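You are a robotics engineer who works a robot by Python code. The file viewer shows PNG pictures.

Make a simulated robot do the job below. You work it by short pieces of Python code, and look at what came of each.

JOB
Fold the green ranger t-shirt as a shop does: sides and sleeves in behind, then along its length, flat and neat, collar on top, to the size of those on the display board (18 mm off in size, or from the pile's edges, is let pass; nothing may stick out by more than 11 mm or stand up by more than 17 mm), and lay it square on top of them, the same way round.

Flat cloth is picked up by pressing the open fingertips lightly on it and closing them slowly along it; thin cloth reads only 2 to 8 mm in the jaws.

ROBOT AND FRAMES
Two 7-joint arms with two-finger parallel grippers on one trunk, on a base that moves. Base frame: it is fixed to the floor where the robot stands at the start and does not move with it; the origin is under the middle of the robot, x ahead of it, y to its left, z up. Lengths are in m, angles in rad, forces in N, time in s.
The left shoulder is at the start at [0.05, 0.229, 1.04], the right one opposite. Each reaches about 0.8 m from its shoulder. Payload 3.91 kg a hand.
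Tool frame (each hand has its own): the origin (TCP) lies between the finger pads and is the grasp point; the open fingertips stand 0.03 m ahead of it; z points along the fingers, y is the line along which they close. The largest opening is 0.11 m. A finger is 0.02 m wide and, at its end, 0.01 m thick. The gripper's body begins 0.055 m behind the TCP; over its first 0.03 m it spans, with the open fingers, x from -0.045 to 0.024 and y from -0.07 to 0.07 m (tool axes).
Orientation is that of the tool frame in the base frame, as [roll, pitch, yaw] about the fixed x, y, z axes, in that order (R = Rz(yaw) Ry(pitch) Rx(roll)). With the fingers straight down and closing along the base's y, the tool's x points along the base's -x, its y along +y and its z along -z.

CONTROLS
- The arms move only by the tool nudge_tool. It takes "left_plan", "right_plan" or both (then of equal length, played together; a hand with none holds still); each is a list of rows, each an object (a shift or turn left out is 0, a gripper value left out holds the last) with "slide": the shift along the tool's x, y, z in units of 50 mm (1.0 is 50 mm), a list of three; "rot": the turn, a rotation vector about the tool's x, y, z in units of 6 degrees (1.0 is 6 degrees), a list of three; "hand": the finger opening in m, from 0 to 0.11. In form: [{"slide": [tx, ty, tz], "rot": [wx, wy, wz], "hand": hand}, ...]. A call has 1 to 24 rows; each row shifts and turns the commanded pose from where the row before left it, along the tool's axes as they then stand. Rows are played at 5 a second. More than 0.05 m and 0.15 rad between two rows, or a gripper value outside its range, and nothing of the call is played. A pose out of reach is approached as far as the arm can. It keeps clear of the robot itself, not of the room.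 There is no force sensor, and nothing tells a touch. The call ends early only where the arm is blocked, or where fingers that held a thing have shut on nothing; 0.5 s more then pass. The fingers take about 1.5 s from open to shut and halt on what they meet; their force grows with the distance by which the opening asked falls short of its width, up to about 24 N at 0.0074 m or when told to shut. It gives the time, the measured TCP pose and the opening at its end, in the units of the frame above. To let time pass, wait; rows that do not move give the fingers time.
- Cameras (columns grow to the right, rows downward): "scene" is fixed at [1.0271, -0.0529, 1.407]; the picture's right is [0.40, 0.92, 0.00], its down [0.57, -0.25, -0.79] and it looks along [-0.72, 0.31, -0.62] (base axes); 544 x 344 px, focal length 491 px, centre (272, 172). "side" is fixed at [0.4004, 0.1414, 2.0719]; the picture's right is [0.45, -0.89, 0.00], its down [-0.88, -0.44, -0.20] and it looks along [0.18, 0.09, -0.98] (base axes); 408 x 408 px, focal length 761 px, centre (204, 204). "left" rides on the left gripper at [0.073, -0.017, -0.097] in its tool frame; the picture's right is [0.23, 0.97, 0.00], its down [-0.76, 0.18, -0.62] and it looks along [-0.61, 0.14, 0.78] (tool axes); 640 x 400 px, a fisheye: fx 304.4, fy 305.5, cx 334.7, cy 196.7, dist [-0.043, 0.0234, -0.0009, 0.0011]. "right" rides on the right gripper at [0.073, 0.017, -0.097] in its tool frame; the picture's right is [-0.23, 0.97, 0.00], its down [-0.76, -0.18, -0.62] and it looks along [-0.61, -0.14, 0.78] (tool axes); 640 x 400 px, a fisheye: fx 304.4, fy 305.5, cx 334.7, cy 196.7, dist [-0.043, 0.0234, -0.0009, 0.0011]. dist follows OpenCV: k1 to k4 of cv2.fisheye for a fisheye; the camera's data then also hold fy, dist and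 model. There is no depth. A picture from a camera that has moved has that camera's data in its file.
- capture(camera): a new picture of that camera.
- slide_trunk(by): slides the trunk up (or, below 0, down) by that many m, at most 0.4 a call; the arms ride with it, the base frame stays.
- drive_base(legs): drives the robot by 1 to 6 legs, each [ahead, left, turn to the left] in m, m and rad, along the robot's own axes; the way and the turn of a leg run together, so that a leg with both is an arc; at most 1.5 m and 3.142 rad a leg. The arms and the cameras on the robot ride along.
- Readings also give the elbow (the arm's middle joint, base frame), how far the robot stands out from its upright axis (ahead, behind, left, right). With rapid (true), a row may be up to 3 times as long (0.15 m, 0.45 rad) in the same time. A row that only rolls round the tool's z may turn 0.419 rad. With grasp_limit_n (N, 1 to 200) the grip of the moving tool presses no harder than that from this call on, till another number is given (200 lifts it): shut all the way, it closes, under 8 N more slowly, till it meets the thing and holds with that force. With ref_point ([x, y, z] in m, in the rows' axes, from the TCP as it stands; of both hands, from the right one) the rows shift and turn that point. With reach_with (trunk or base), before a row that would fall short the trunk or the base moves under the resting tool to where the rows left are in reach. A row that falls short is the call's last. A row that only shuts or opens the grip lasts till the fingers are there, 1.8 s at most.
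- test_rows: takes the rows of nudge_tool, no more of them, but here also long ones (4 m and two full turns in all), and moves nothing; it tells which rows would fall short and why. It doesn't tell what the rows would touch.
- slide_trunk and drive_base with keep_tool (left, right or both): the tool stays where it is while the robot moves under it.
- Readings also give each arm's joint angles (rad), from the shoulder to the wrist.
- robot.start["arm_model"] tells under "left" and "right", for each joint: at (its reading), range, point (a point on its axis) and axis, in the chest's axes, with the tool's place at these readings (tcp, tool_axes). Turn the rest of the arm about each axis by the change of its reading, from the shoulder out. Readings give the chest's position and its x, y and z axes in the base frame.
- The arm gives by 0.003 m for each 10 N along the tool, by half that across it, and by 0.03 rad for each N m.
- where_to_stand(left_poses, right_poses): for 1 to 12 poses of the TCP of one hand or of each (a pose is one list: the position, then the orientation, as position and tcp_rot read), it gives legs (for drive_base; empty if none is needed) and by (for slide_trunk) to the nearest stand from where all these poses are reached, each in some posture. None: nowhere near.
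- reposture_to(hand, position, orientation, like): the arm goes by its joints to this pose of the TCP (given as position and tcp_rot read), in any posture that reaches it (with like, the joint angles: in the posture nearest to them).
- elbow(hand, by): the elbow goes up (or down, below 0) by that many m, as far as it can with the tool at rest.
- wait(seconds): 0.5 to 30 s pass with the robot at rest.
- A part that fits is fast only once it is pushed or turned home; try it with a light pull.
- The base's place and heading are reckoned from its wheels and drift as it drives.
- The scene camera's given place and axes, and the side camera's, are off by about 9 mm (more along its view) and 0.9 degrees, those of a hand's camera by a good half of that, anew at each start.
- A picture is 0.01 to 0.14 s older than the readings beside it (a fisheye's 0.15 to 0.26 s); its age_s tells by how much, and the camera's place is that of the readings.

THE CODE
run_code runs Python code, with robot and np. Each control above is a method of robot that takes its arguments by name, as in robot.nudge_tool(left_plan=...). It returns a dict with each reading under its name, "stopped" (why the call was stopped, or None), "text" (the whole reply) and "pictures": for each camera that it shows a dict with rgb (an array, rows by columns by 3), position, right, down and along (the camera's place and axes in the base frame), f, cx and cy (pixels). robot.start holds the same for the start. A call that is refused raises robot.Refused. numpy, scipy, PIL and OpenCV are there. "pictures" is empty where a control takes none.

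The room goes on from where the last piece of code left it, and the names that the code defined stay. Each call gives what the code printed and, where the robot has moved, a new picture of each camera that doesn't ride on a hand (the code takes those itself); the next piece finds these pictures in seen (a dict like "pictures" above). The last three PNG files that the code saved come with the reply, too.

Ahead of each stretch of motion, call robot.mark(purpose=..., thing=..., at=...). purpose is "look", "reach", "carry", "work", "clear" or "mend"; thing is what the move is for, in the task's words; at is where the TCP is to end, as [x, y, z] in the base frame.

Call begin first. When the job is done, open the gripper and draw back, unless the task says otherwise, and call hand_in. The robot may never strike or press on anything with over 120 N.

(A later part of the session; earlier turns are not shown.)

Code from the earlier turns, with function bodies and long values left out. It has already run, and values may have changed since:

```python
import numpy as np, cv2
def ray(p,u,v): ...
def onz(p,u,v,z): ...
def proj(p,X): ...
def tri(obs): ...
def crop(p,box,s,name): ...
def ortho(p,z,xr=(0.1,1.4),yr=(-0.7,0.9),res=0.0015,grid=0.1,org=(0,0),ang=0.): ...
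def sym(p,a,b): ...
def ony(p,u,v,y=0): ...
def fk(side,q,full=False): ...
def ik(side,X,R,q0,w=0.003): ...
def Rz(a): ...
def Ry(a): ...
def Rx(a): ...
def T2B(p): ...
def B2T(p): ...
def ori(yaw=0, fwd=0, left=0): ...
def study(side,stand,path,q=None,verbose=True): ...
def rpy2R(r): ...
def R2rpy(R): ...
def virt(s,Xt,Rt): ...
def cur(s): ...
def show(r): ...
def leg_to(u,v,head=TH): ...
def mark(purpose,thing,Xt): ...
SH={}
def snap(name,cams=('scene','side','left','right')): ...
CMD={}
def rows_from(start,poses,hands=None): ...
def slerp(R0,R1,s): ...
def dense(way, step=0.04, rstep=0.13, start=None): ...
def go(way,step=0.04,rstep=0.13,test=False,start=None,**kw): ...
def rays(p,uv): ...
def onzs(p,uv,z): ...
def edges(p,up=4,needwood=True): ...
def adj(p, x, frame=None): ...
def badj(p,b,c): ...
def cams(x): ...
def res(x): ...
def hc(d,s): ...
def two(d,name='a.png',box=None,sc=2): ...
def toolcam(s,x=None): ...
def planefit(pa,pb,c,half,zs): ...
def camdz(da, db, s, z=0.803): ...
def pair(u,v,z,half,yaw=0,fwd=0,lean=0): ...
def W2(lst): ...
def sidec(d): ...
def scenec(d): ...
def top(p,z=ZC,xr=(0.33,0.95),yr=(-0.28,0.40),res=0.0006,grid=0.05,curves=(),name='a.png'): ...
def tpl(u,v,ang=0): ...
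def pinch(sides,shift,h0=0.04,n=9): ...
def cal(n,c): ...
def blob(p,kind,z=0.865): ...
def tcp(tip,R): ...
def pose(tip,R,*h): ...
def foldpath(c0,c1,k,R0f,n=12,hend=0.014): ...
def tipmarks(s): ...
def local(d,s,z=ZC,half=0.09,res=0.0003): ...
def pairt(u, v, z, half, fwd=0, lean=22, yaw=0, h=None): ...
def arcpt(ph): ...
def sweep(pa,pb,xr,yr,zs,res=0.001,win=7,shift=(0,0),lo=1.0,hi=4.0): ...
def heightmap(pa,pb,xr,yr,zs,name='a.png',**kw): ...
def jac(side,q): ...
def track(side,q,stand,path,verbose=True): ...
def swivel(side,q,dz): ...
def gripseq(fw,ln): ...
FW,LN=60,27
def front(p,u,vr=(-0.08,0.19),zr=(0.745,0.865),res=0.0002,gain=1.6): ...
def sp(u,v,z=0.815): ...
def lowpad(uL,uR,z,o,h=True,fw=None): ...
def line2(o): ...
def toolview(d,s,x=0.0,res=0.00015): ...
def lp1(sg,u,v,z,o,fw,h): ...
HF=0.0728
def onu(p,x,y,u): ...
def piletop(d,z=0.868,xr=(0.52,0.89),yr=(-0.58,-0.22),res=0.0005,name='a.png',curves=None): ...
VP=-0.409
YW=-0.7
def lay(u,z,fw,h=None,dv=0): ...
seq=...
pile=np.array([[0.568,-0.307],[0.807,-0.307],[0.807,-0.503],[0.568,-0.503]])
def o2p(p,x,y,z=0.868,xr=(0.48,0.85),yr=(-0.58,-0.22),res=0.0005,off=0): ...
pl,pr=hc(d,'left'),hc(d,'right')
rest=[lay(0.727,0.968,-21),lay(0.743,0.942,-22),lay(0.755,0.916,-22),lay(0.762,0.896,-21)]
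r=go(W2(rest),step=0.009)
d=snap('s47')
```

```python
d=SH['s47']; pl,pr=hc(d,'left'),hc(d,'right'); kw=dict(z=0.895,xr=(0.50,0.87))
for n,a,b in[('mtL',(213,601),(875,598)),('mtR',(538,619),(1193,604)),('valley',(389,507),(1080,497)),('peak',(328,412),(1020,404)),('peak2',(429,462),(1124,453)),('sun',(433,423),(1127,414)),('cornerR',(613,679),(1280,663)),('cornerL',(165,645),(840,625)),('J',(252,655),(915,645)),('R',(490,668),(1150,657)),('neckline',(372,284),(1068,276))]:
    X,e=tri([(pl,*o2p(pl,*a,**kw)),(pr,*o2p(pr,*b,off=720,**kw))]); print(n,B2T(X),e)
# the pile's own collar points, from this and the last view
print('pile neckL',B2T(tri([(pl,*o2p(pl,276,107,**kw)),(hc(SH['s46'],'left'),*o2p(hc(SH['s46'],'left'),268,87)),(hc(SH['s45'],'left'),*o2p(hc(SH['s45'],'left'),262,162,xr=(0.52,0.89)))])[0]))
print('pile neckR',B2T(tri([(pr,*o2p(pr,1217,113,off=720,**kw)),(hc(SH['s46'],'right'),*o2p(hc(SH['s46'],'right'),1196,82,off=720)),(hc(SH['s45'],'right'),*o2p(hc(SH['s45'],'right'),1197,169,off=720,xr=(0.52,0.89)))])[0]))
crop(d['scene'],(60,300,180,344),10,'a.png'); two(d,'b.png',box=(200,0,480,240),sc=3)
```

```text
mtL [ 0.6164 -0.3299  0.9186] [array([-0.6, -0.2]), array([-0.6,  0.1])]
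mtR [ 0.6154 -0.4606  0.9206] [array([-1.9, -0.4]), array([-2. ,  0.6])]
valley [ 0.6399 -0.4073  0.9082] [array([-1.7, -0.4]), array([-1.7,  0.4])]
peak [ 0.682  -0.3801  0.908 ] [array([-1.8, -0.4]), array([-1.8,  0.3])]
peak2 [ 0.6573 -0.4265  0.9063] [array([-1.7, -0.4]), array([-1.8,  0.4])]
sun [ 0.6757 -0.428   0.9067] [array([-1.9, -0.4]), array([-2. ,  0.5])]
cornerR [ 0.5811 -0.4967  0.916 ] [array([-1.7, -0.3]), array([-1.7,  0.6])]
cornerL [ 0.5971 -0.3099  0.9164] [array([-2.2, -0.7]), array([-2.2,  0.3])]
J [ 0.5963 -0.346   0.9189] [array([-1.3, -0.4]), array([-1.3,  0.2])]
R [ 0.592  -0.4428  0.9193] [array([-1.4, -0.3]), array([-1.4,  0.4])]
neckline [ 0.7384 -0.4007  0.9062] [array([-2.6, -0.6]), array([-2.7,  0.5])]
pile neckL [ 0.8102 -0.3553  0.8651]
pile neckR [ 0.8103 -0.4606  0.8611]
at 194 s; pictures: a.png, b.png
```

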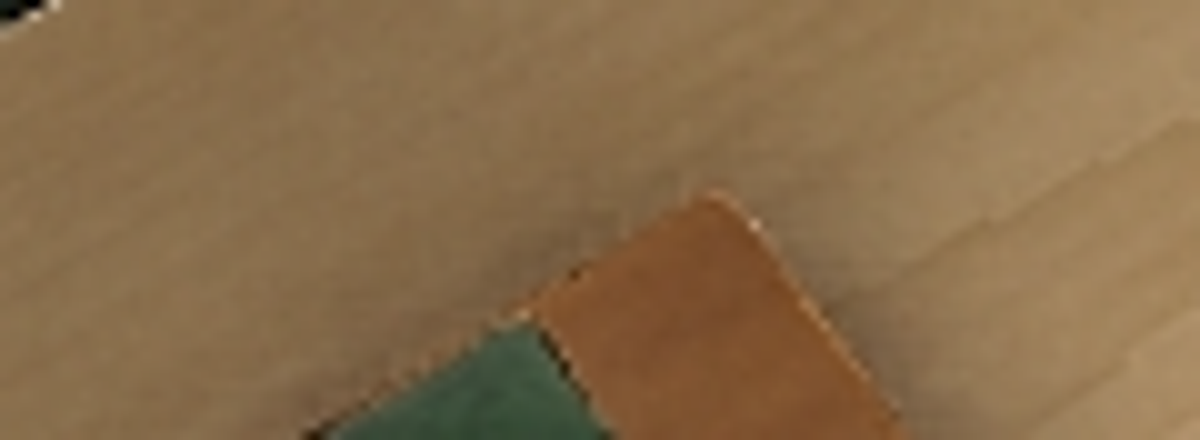

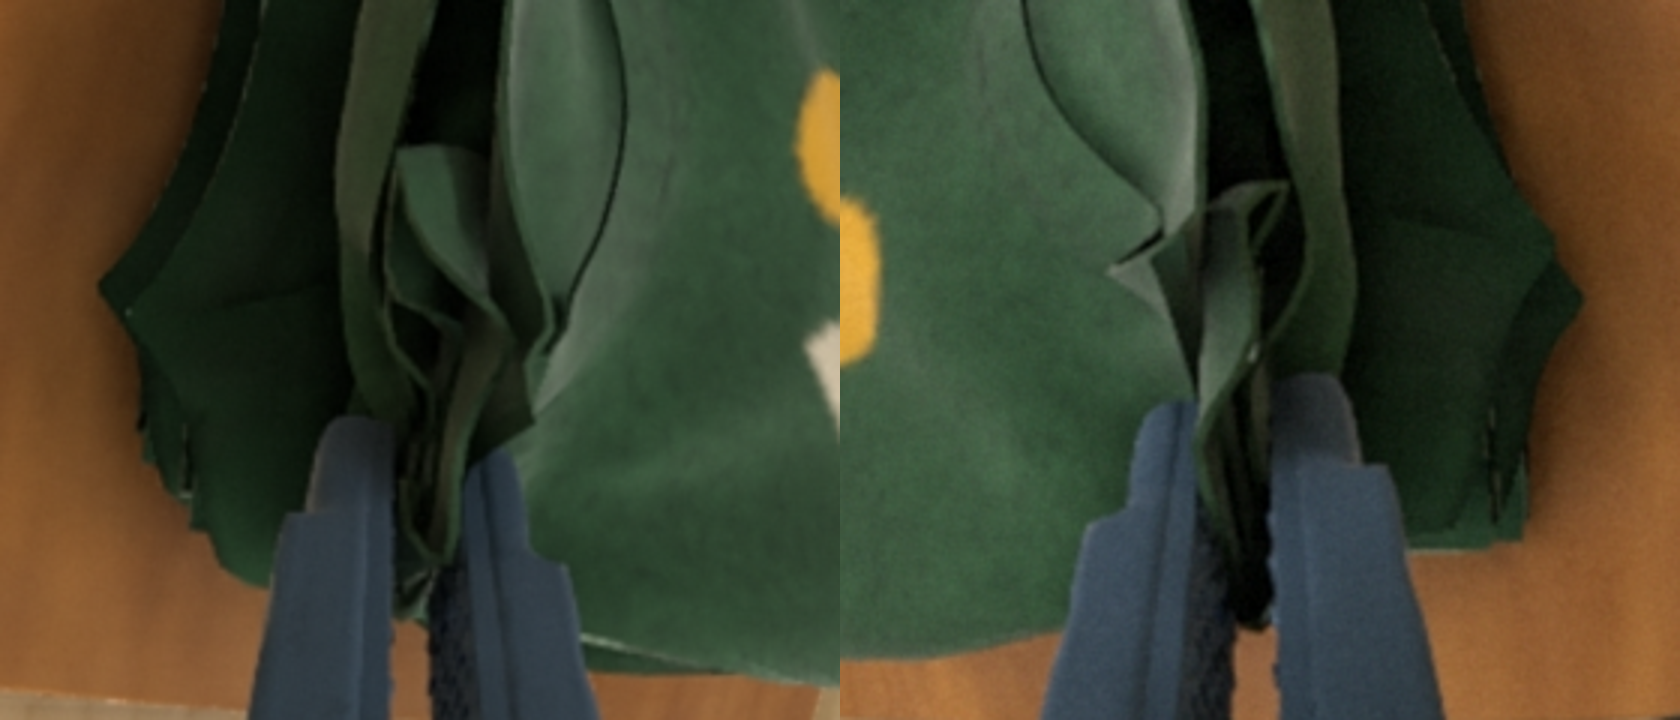

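```python
seq=[lay(0.764,0.887,-19),lay(0.768,0.8865,-17,0.016),lay(0.773,0.8865,-14,0.024),lay(0.778,0.8865,-11,0.030),lay(0.781,0.8865,-9,0.030),
     lay(0.805,0.8865,0),lay(0.832,0.886,8),lay(0.836,0.915,8),lay(0.80,0.985,4)]
r=go(W2(seq),test=True)
assert 'every row' in r['text']
mark('clear','folded t-shirt, collar end',seq[-1][1][0])
r=go(W2(seq),step=[0.005,0.01,0.01,0.01,0.01,0.008,0.008,0.015,0.03])
d=snap('s48'); piletop(d,z=0.895,xr=(0.50,0.87)); two(d,'b.png',sc=1.4)
```

```text
12 rows; every row is in reach
t 198.2 stopped None
  left [ 0.799  -0.3239  1.0093] z-axis [ 0.063 -0.448 -0.892] x-axis [-0.035 -0.894  0.447] open 0.0302 q [1.335, 0.377, -1.068, 1.183, -1.634, 1.501, -0.86] elb [ 0.55 -0.07  1.1 ]
  right [ 0.7969 -0.4962  1.0108] z-axis [ 0.073  0.453 -0.888] x-axis [-0.025  0.891  0.453] open 0.0299 q [1.295, 0.447, -1.004, 1.236, -1.649, 1.534, -0.88] elb [ 0.54 -0.74  1.09]
  base T [ 0.215  -0.3948] 18.105466326134014 chest z 1.1602 out [0.64, 0.3, 0.4, 0.42]
  err left [-0.2  0.2 -2.4] mm [ 0.0069 -0.0023  0.0097]
  err right [-0.2  0.6 -0.9] mm [ 0.0002 -0.0065  0.0017]
at 198 s; pictures: scene, side, a.png, b.png
```

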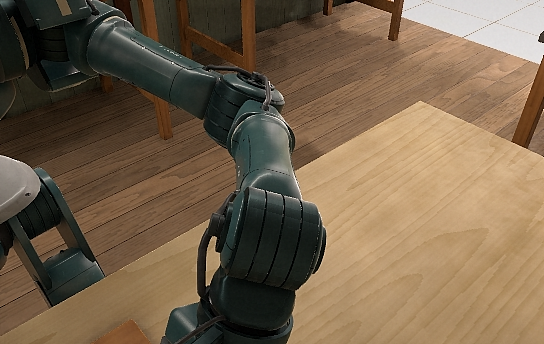

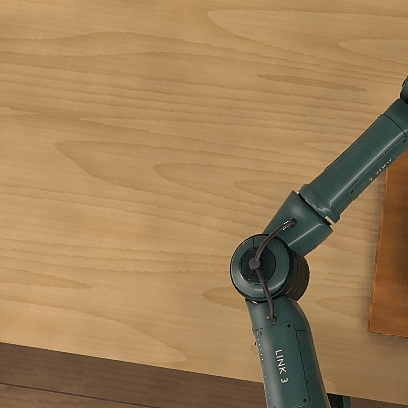

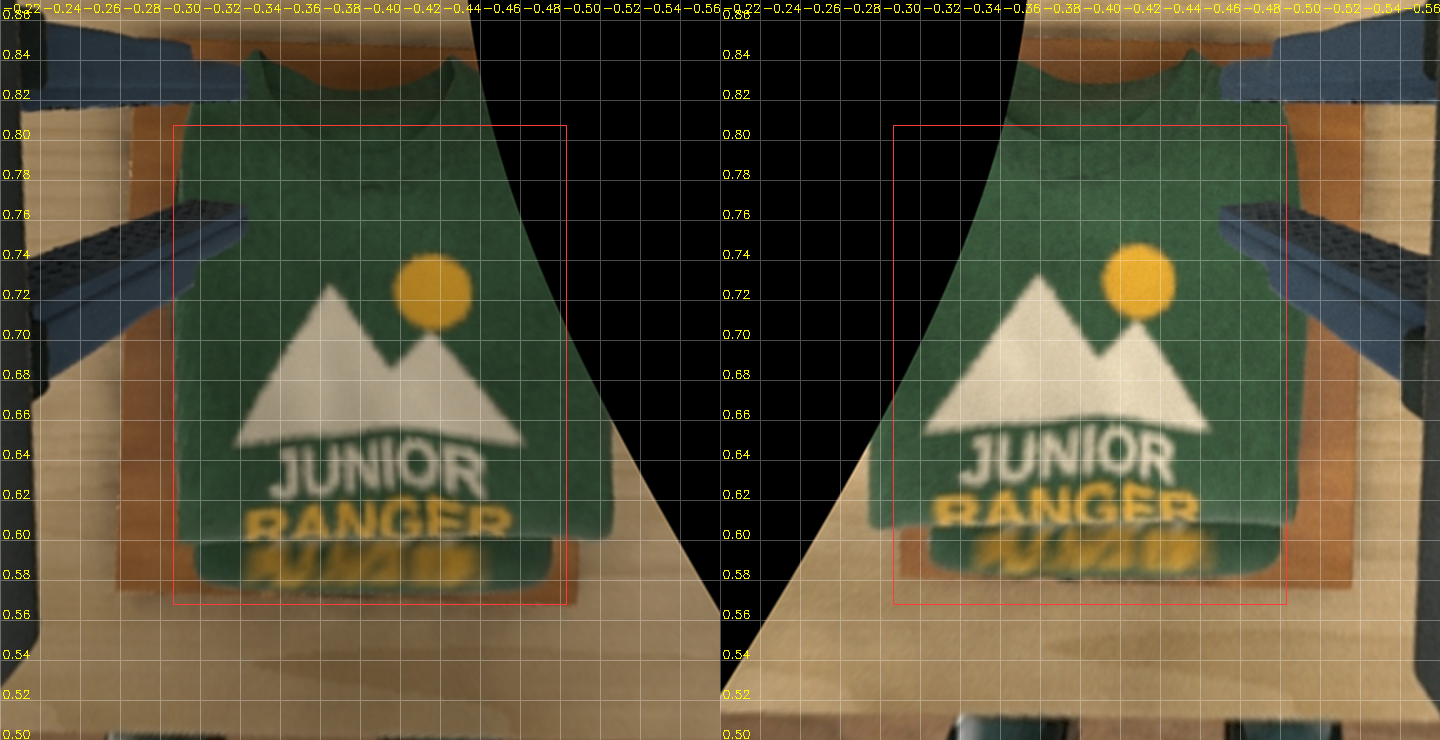

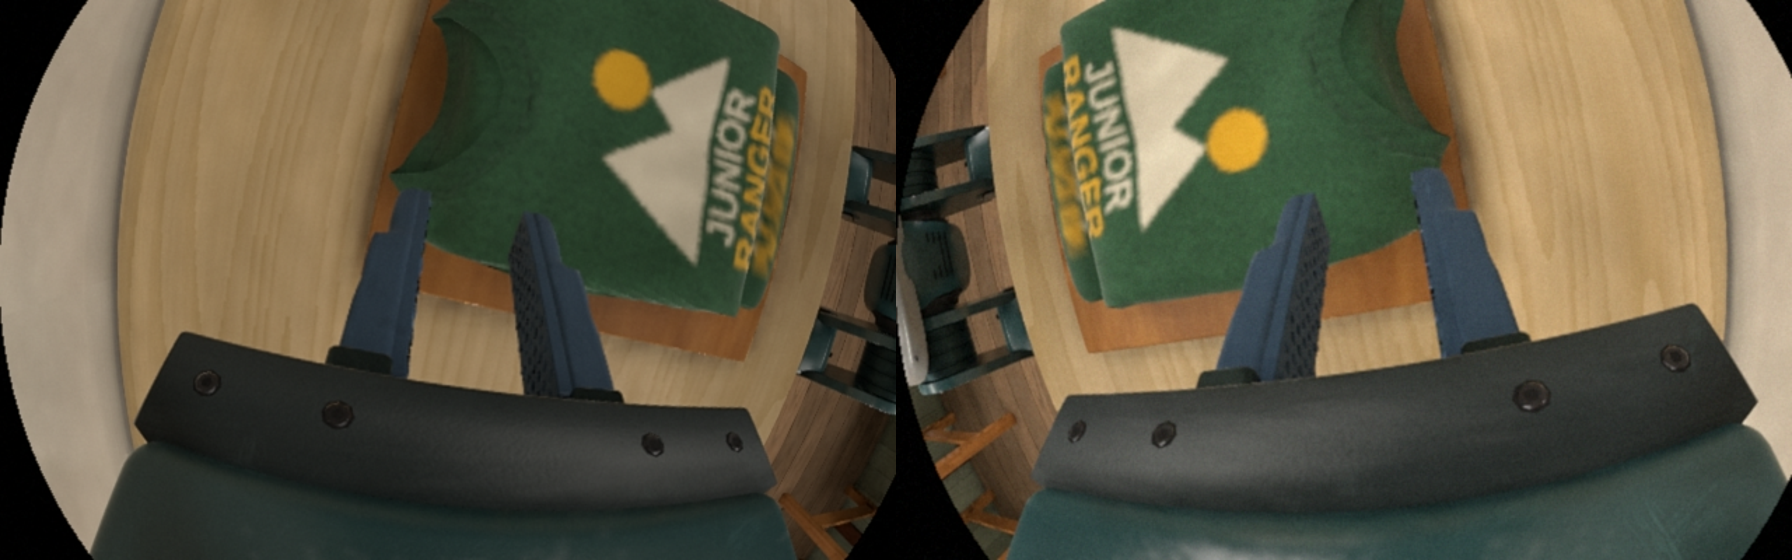

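```python
d=SH['s48']; pl,pr=hc(d,'left'),hc(d,'right'); kw=dict(z=0.895,xr=(0.50,0.87))
print(B2T(pl['position']),B2T(pr['position']))
for n,a,b in[('mtL',(233,447),(922,434)),('mtR',(527,446),(1212,432)),('valley',(391,369),(1099,358)),('peak',(329,283),(1039,273)),('sun',(433,292),(1138,281)),('cornerR',(610,538),(1295,524)),('cornerL',(181,542),(871,528)),('J',(272,492),(962,479)),('R',(487,497),(1175,483)),('G top',(405,497),(1102,484)),('neckR',(451,56),(1191,49)),('neckline',(370,141),(1090,133)),('backneck',(365,91),(1100,84)),('pile cornerL',(197,572),(932,562)),('pile cornerR',(548,575),(1277,563))]:
    X,e=tri([(pl,*o2p(pl,*a,**kw)),(pr,*o2p(pr,*b,off=720,**kw))]); print(n,B2T(X),e)
print('board near edge',B2T(onz(pl,*o2p(pl,117,590,**kw),0.817)),B2T(onz(pr,*o2p(pr,1352,588,off=720,**kw),0.817)))
Z,C=heightmap(pl,pr,(0.58,0.87),(-0.53,-0.28),np.arange(0.845,0.935,0.001),win=6,lo=1.2,hi=5)
two(d,'b.png',box=(100,0,600,260),sc=2)
```

```text
[ 0.8085 -0.3477  1.1329] [ 0.8031 -0.4774  1.1263]
mtL [ 0.6674 -0.3379  0.9215] [array([-2.6, -0.9]), array([-2.6,  0.4])]
mtR [ 0.6687 -0.4672  0.9224] [array([-2.8, -0.7]), array([-3. ,  0.7])]
valley [ 0.6937 -0.4123  0.9058] [array([-2.6, -0.8]), array([-2.7,  0.5])]
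peak [ 0.734  -0.3831  0.9044] [array([-2.7, -0.8]), array([-2.8,  0.5])]
sun [ 0.7312 -0.4315  0.9082] [array([-2.8, -0.8]), array([-3.1,  0.6])]
cornerR [ 0.6273 -0.5042  0.9216] [array([-2.3, -0.5]), array([-2.5,  0.7])]
cornerL [ 0.6254 -0.315   0.9214] [array([-2.3, -0.9]), array([-2.4,  0.3])]
J [ 0.6467 -0.3551  0.9205] [array([-2.4, -0.8]), array([-2.5,  0.4])]
R [ 0.6446 -0.4505  0.9204] [array([-2.6, -0.7]), array([-2.7,  0.7])]
G top [ 0.6397 -0.4161  0.9143] [array([-2.4, -0.7]), array([-2.5,  0.6])]
neckR [ 0.8468 -0.4536  0.8762] [array([-2.3, -0.7]), array([-2.6,  0.3])]
neckline [ 0.8015 -0.405   0.8955] [array([-2.4, -0.7]), array([-2.6,  0.4])]
backneck [ 0.8274 -0.4059  0.8812] [array([-2.3, -0.7]), array([-2.5,  0.3])]
pile cornerL [ 0.5753 -0.3172  0.883 ] [array([-1.5, -0.6]), array([-1.6,  0.3])]
pile cornerR [ 0.5757 -0.4995  0.8846] [array([-1.9, -0.4]), array([-1.9,  0.6])]
board near edge [ 0.4984 -0.2558  0.817 ] [ 0.4994 -0.5558  0.817 ]
du (np.float32(0.5360169), np.float64(-0.006))
at 198 s; pictures: a.png, b.png
```

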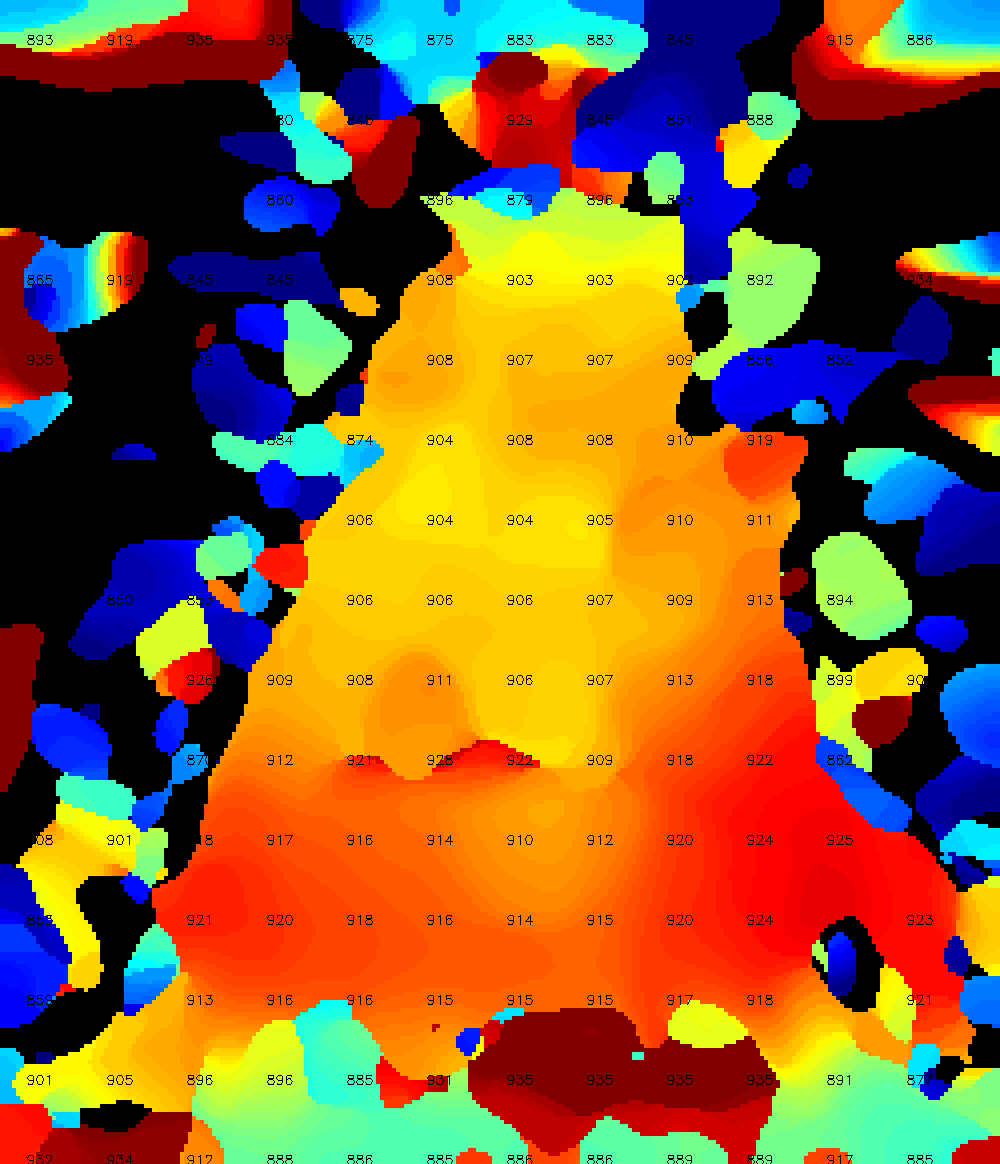

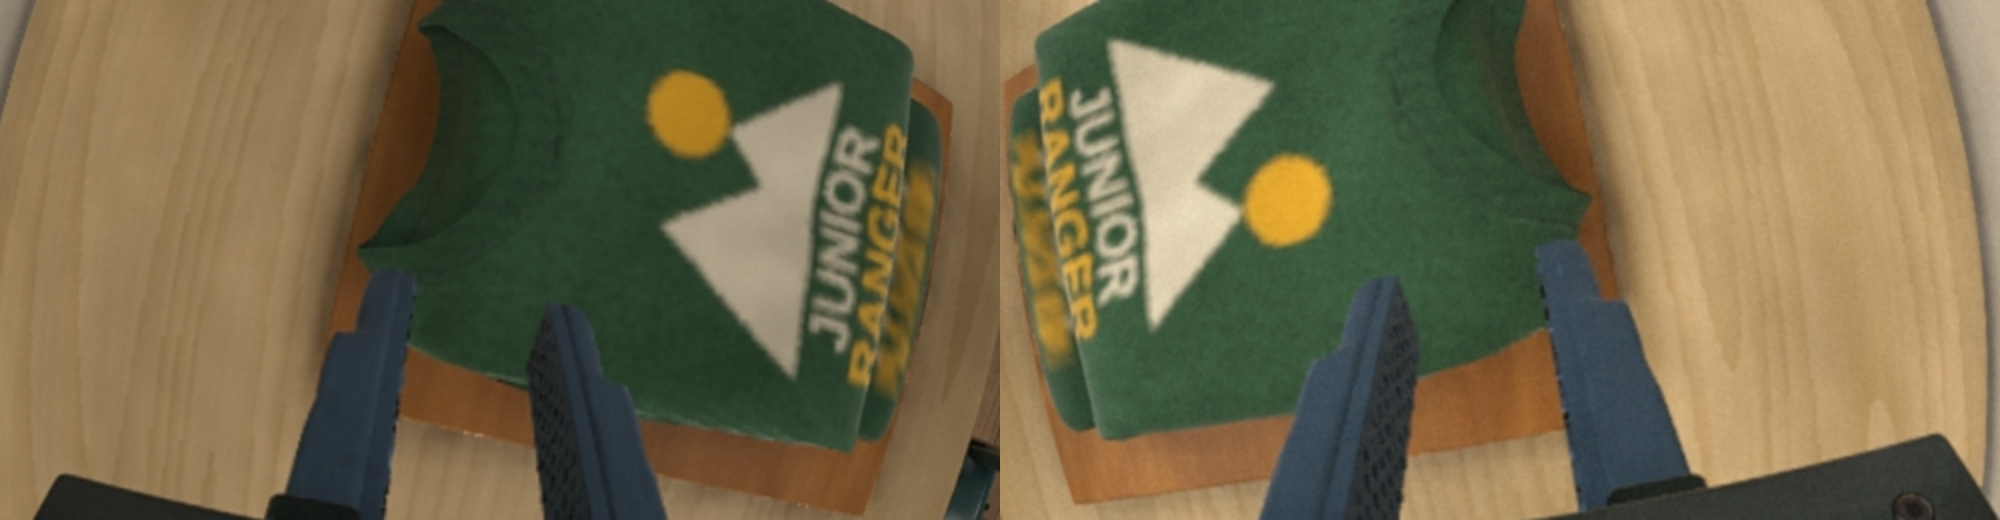

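```python
d=snap('s49')
print(d.keys())
from PIL import Image
Image.fromarray(np.vstack([d['left']['rgb'],d['right']['rgb']])).resize((1280,1600),Image.LANCZOS).save('b.png')
```

```text
dict_keys(['scene', 'side', 'left', 'right', 'state'])
at 198 s; pictures: b.png
```

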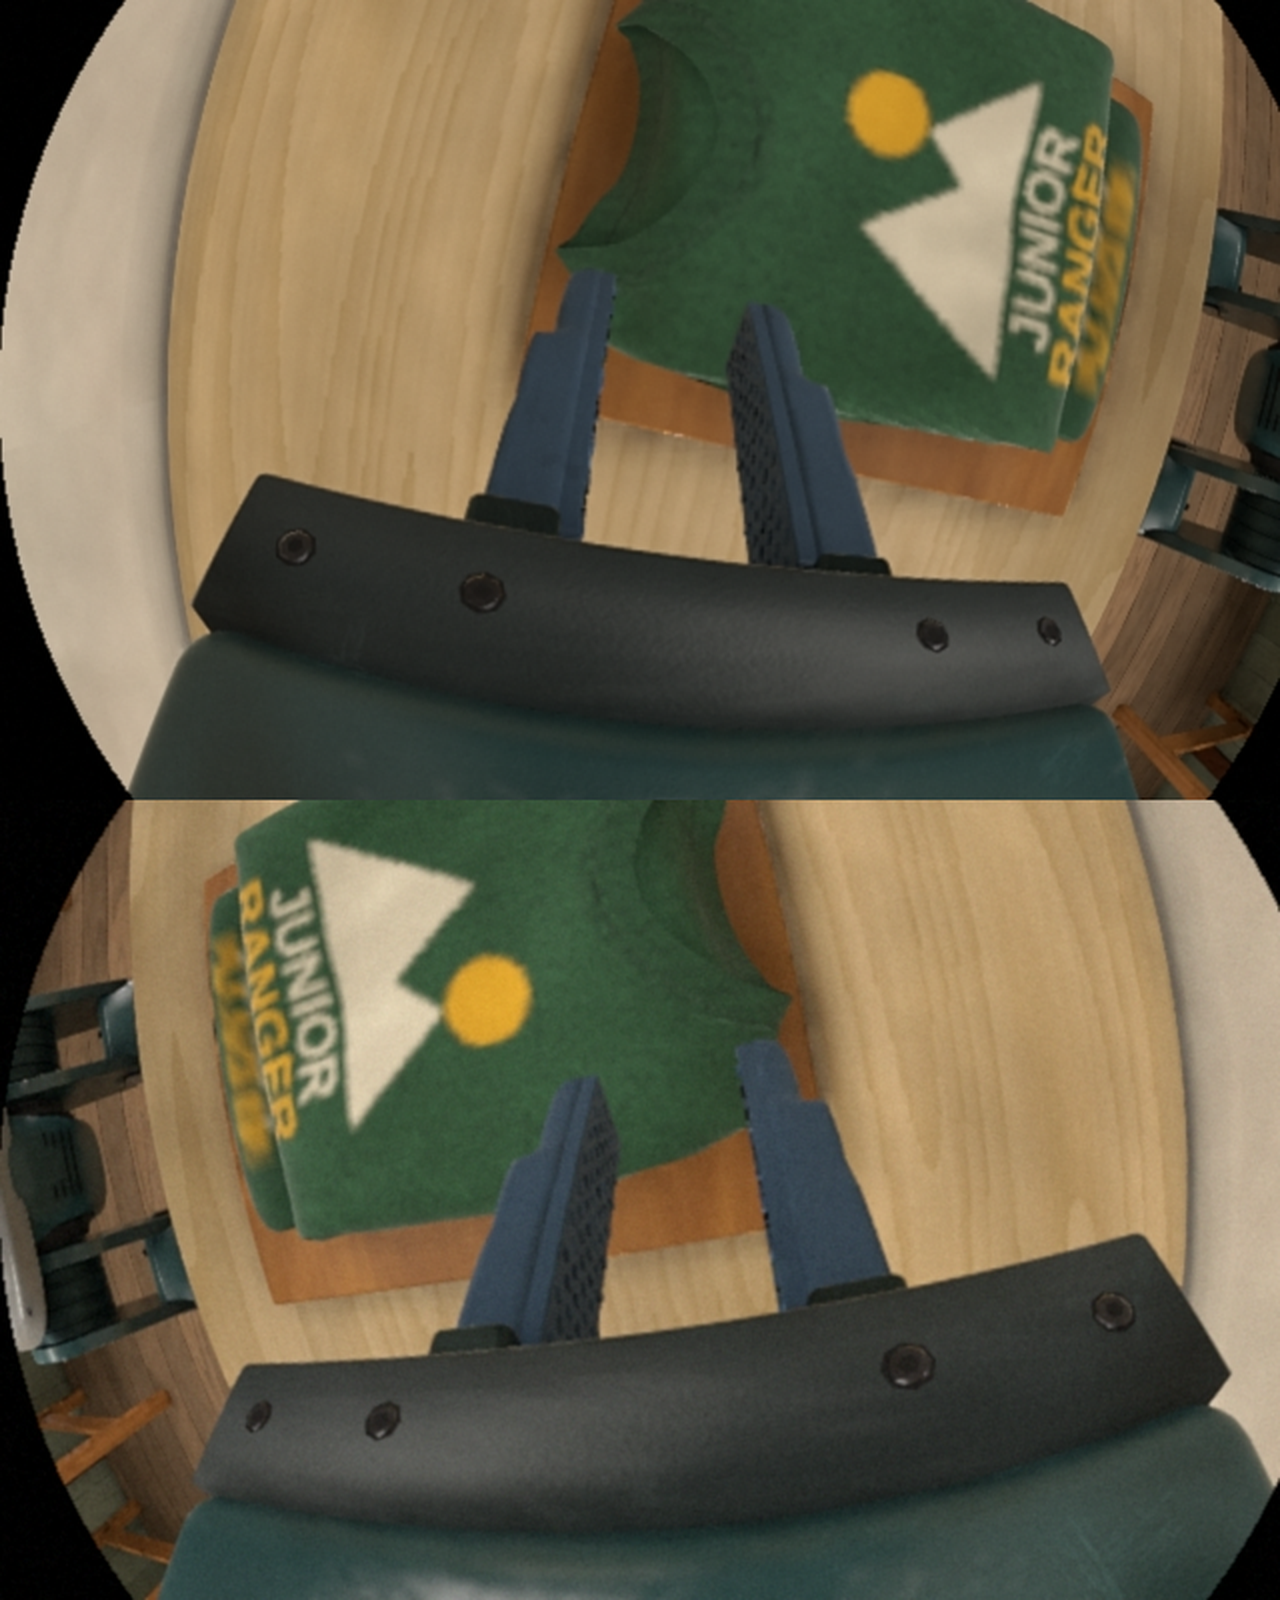

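```python
pl,pr=hc(d,'left'),hc(d,'right')
res=heightmap(pl,pr,(0.55,0.87),(-0.53,-0.29),np.arange(0.85,0.95,0.001),win=6,lo=1.2,hi=5)
print(type(res), [getattr(x,'shape',None) for x in res] if isinstance(res,tuple) else getattr(res,'shape',None))
print(CMD)
way=W2([lay(0.72,0.955,-2,0.06),lay(0.695,0.93,-4,0.06),lay(0.695,0.900,-4,0.06)])
print(way)
r=go(way,0.025,test=True); print(r['text'][:400] if r else r)
```

```text
du (np.float32(0.569527), np.float64(-0.006))
<class 'tuple'> [(320, 241), (320, 241)]
{'right': (array([ 0.7971, -0.4969,  1.0117]), array([[-0.0208,  0.9975,  0.0677],
       [ 0.8913, -0.0122,  0.4532],
       [ 0.4529,  0.0698, -0.8888]])), 'left': (array([ 0.7992, -0.324 ,  1.0117]), array([[-0.0426, -0.9975,  0.0566],
       [-0.8906,  0.0122, -0.4547],
       [ 0.4529, -0.0698, -0.8888]]))}
{'left': [(array([ 0.722 , -0.3231,  0.9817]), array([[ 0.005 , -0.9993, -0.0366],
       [-0.8911,  0.0122, -0.4536],
       [ 0.4537,  0.0349, -0.8905]]), 0.06), (array([ 0.6979, -0.3228,  0.9567]), array([[ 0.0208, -0.9975, -0.0677],
       [-0.8913,  0.0122, -0.4532],
       [ 0.4529,  0.0698, -0.8888]]), 0.06), (array([ 0.6979, -0.3228,  0.9267]), array([[ 0.0208, -0.9975, -0.0677],
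       [-0.8913,  0.0122, -0.4532],
       [ 0.4529,  0.0698, -0.8888]]), 0.06)], 'right': [(array([ 0.7199, -0.4959,  0.9817]), array([[ 0.0267,  0.9993, -0.0255],
       [ 0.8907, -0.0122,  0.4543],
       [ 0.4537, -0.0349, -0.8905]]), 0.06), (array([ 0.6958, -0.4956,  0.9567]), array([[ 0.0426,  0.9975, -0.0566],
       [ 0.8906, -0.0122,  0.4547],
       [ 0.4529, -0.0698, -0.8888]]), 0.06), (array([ 0.6958, -0.4956,  0.9267]), array([[ 0.0426,  0.9975, -0.0566],
       [ 0.8906, -0.0122,  0.4547],
       [ 0.4529, -0.0698, -0.8888]]), 0.06)]}
8 rows; every row is in reach
every row is in reach
at 198 s; pictures: scene, side, a.png
```

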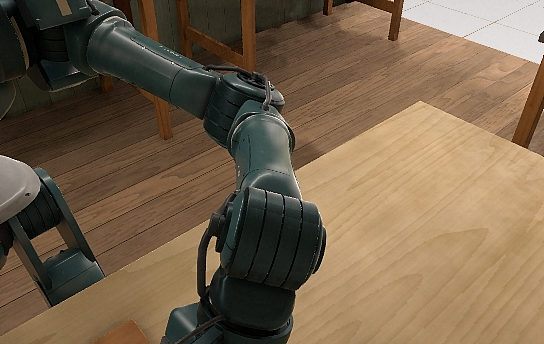

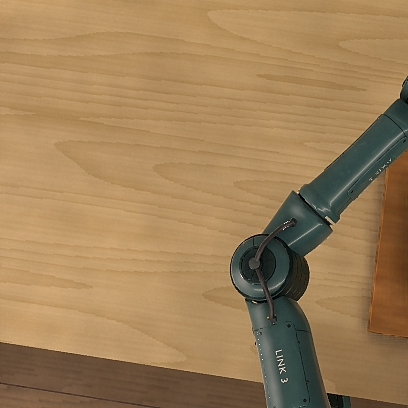

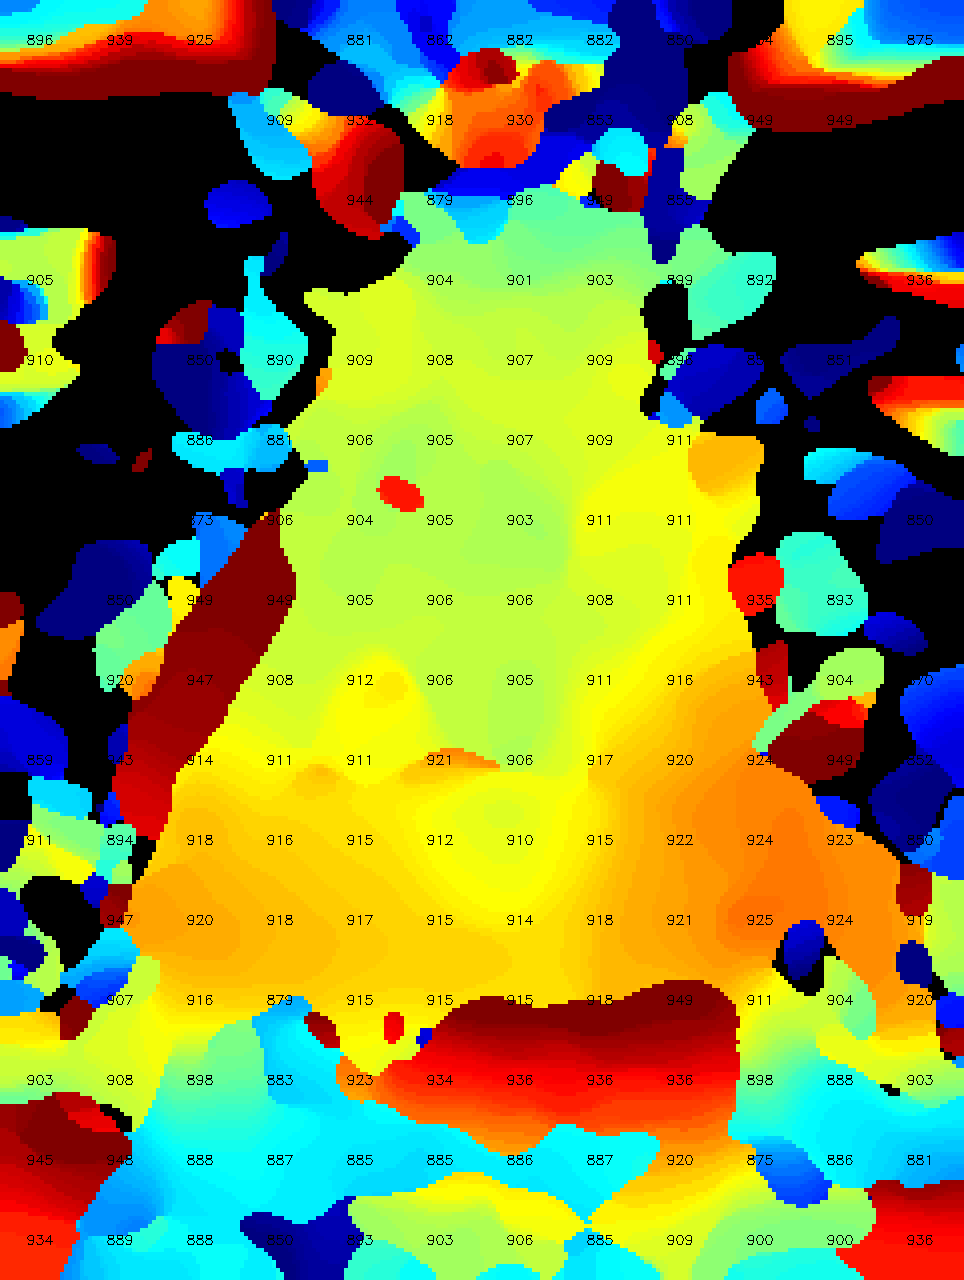

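```python
mark('mend','green ranger t-shirt (slide it square onto the pile)',[0.695,-0.409,0.927])
way=W2([lay(0.72,0.955,-2,0.06),lay(0.695,0.93,-4,0.06),lay(0.695,0.901,-4,0.06)])
r=go(way,0.025)
d=snap('s50')
Image.fromarray(np.vstack([d['left']['rgb'],d['right']['rgb']])).resize((1280,1600),Image.LANCZOS).save('b.png')
```

```text
t 200.4 stopped None
  left [ 0.6986 -0.322   0.927 ] z-axis [-0.066 -0.454 -0.889] x-axis [ 0.016 -0.891  0.454] open 0.0601 q [1.091, 0.55, -1.082, 1.583, -1.634, 1.452, -0.668] elb [ 0.51 -0.02  1.04]
  right [ 0.6953 -0.4954  0.9281] z-axis [-0.058  0.45  -0.891] x-axis [0.047 0.893 0.448] open 0.0598 q [1.038, 0.613, -1.011, 1.627, -1.646, 1.491, -0.668] elb [ 0.5  -0.79  1.03]
  base T [ 0.2151 -0.3949] 18.105466326134014 chest z 1.1594 out [0.55, 0.3, 0.45, 0.47]
  err left [ 0.7  0.8 -0.7] mm [-0.0009 -0.0033 -0.0037]
  err right [-0.5  0.2  0.4] mm [-0.0058  0.0032 -0.0035]
at 201 s; pictures: scene, side, b.png
```

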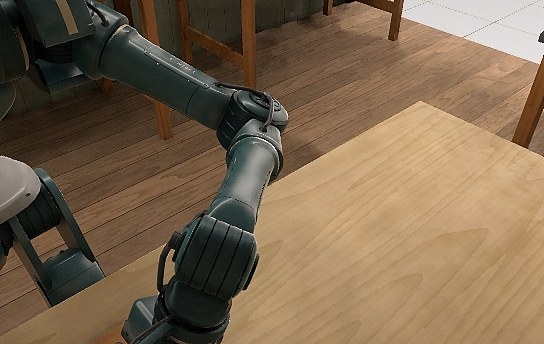

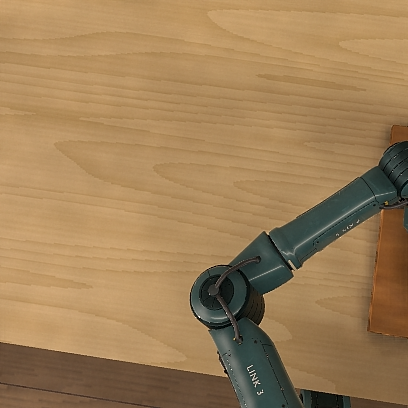

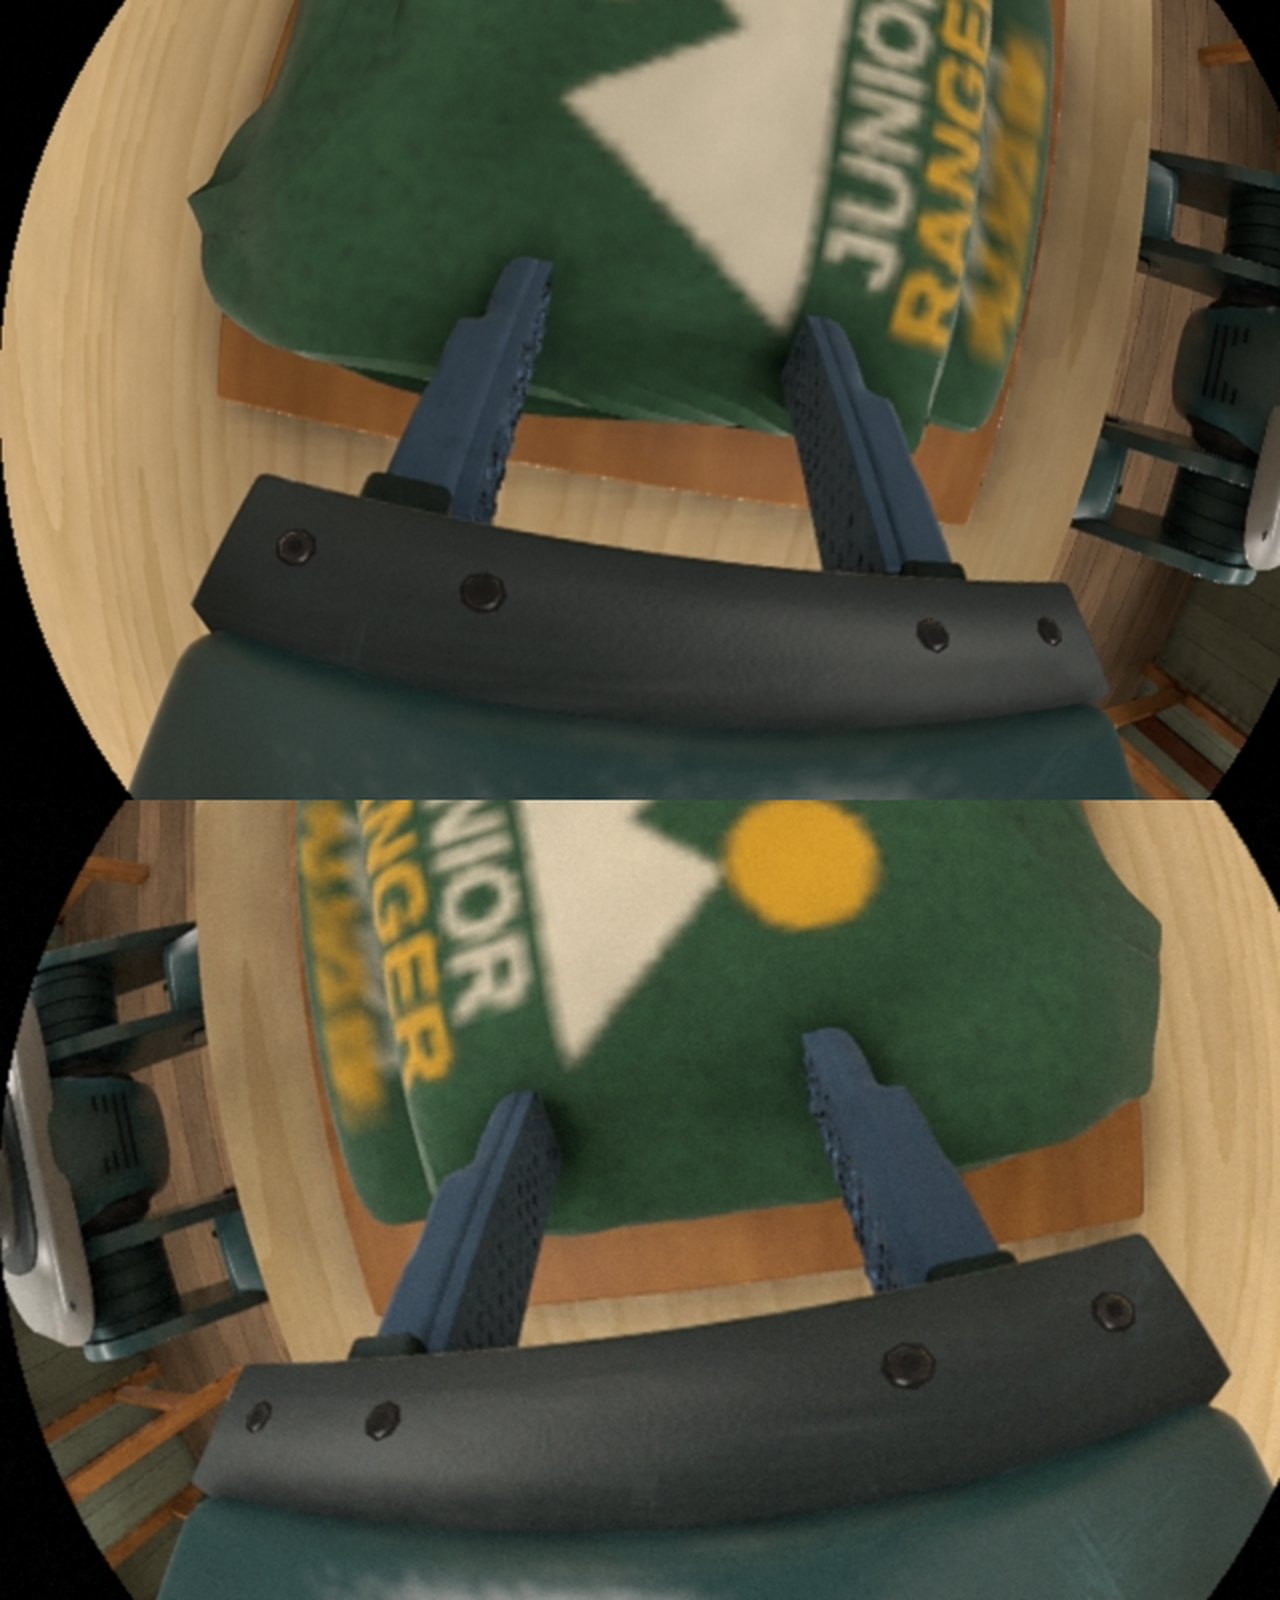

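```python
mark('mend','green ranger t-shirt (slide it square onto the pile)',[0.651,-0.409,0.930])
r=go(W2([lay(0.677,0.901,-4,0.06)]),0.005)
d=snap('s51')
Image.fromarray(np.vstack([d['left']['rgb'],d['right']['rgb']])).resize((1280,1600),Image.LANCZOS).save('b.png')
```

```text
t 202.0 stopped None
  left [ 0.6796 -0.3232  0.9279] z-axis [-0.072 -0.449 -0.89 ] x-axis [ 0.017 -0.893  0.449] open 0.0601 q [1.075, 0.579, -1.086, 1.669, -1.639, 1.452, -0.611] elb [ 0.5  -0.01  1.04]
  right [ 0.6782 -0.4962  0.9281] z-axis [-0.06   0.461 -0.885] x-axis [0.039 0.888 0.459] open 0.0598 q [1.012, 0.649, -1.004, 1.705, -1.639, 1.477, -0.642] elb [ 0.49 -0.8   1.03]
  base T [ 0.2151 -0.3949] 18.105466326134014 chest z 1.1594 out [0.53, 0.3, 0.46, 0.48]
  err left [-0.3 -0.7  0.2] mm [ 0.004   0.0021 -0.0054]
  err right [ 0.4 -0.8  0.4] mm [0.0071 0.0017 0.0051]
at 202 s; pictures: scene, side, b.png
```

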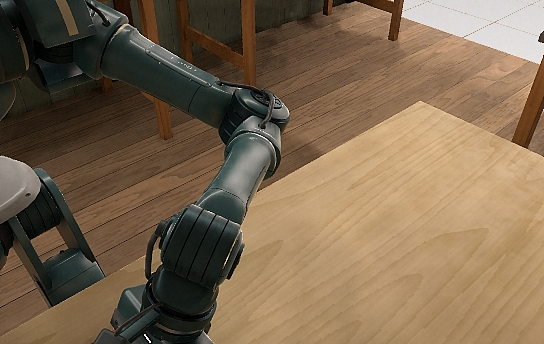

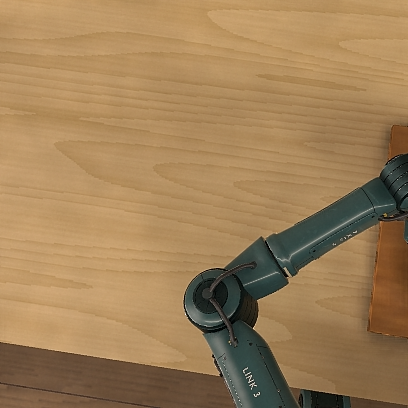

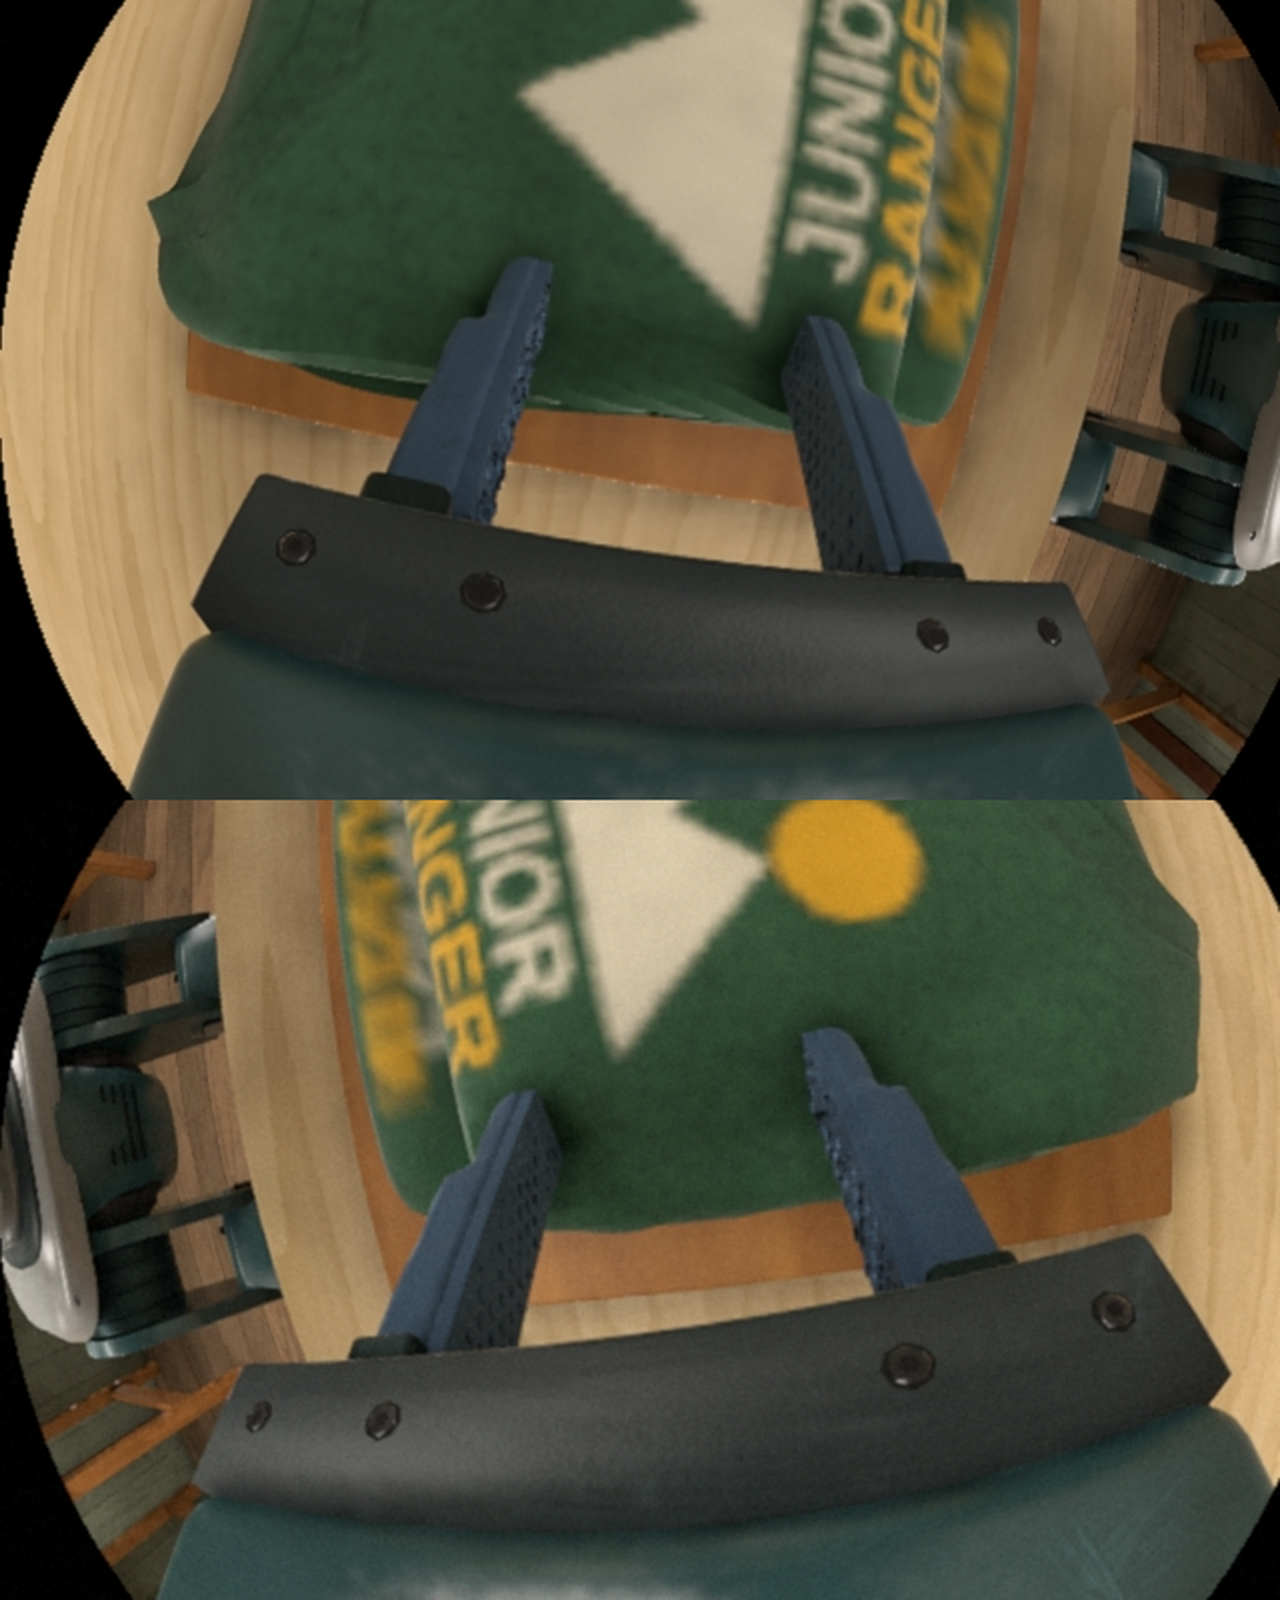

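```python
import cv2
def blob(p,kind):
    a=p['rgb'].astype(float)
    R,G,B=a[...,0],a[...,1],a[...,2]
    if kind=='sun':
        m=(R>170)&(G>110)&(B<90)&(R-B>110)&(R-G<80)
    else:
        m=(R>160)&(G>150)&(B>130)&(R-B<55)
    n,l,st,c=cv2.connectedComponentsWithStats(m.astype(np.uint8))
    return [(st[i],c[i]) for i in np.argsort(-st[1:,4])[:3]+1]
pts={'s50':{'left':{'peak':(562,98),'base':(785,335),'cpt':(188,199),'Rb':(945,348)},'right':{'sun':(803,862-800),'base':(570,1068-800),'notch':(634,820-800),'cpt':(1161,922-800)}},
     's51':{'left':{'peak':(517,96),'base':(754,328),'cpt':(148,204),'Rb':(903,340)},'right':{'sun':(848,857-800),'base':(620,1061-800),'notch':(679,812-800),'cpt':(1197,925-800)}}}
for k in pts:
    for s in pts[k]:
        p=hc(SH[k],s)
        for n,(x,y) in pts[k][s].items():
            z=0.876 if n=='cpt' else 0.905
            print(k,s,n,np.round(onz(p,x/2-0.25,y/2-0.25,z),4))
```

```text
s50 left peak [ 0.816  -0.1367  0.905 ]
s50 left base [ 0.7394 -0.1129  0.905 ]
s50 left cpt [ 0.9191 -0.0677  0.876 ]
s50 left Rb [ 0.6937 -0.1342  0.905 ]
s50 right sun [ 0.8317 -0.1838  0.905 ]
s50 right base [ 0.7819 -0.2372  0.905 ]
s50 right notch [ 0.7915 -0.1751  0.905 ]
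s50 right cpt [ 0.9467 -0.1665  0.876 ]
s51 left peak [ 0.8081 -0.139   0.905 ]
s51 left base [ 0.7295 -0.1172  0.905 ]
s51 left cpt [ 0.9177 -0.0663  0.876 ]
s51 left Rb [ 0.6894 -0.1358  0.905 ]
s51 right sun [ 0.8254 -0.1862  0.905 ]
s51 right base [ 0.7779 -0.2402  0.905 ]
s51 right notch [ 0.7854 -0.178   0.905 ]
s51 right cpt [ 0.9459 -0.1667  0.876 ]
at 202 s; pictures: none, as the robot has not moved
```

```python
r=go(W2([lay(0.677,0.895,-4,0.06)]),0.003)
d=snap('s52')
zerr=[cur(s)[0][2]-CMD[s][0][2] for s in ('left','right')]
print(zerr)
Image.fromarray(np.vstack([d['left']['rgb'],d['right']['rgb']])).resize((1280,1600),Image.LANCZOS).save('b.png')
```

```text
t 202.9 stopped None
  left [ 0.6803 -0.3225  0.9227] z-axis [-0.066 -0.452 -0.89 ] x-axis [ 0.025 -0.892  0.451] open 0.0601 q [1.065, 0.581, -1.089, 1.665, -1.648, 1.438, -0.613] elb [ 0.5  -0.01  1.04]
  right [ 0.6777 -0.4951  0.9222] z-axis [-0.054  0.451 -0.891] x-axis [0.045 0.892 0.449] open 0.0598 q [1.007, 0.646, -1.014, 1.707, -1.658, 1.47, -0.63] elb [ 0.49 -0.8   1.03]
  base T [ 0.2151 -0.3949] 18.105466326134014 chest z 1.1595 out [0.53, 0.3, 0.46, 0.48]
  err left [0.3 0.1 1. ] mm [0.002  0.0003 0.0045]
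  err right [-0.1  0.3  0.5] mm [-0.0041 -0.0013 -0.0037]
[np.float64(0.0010349176876817134), np.float64(0.0005349176876817685)]
at 203 s; pictures: scene, side, b.png
```

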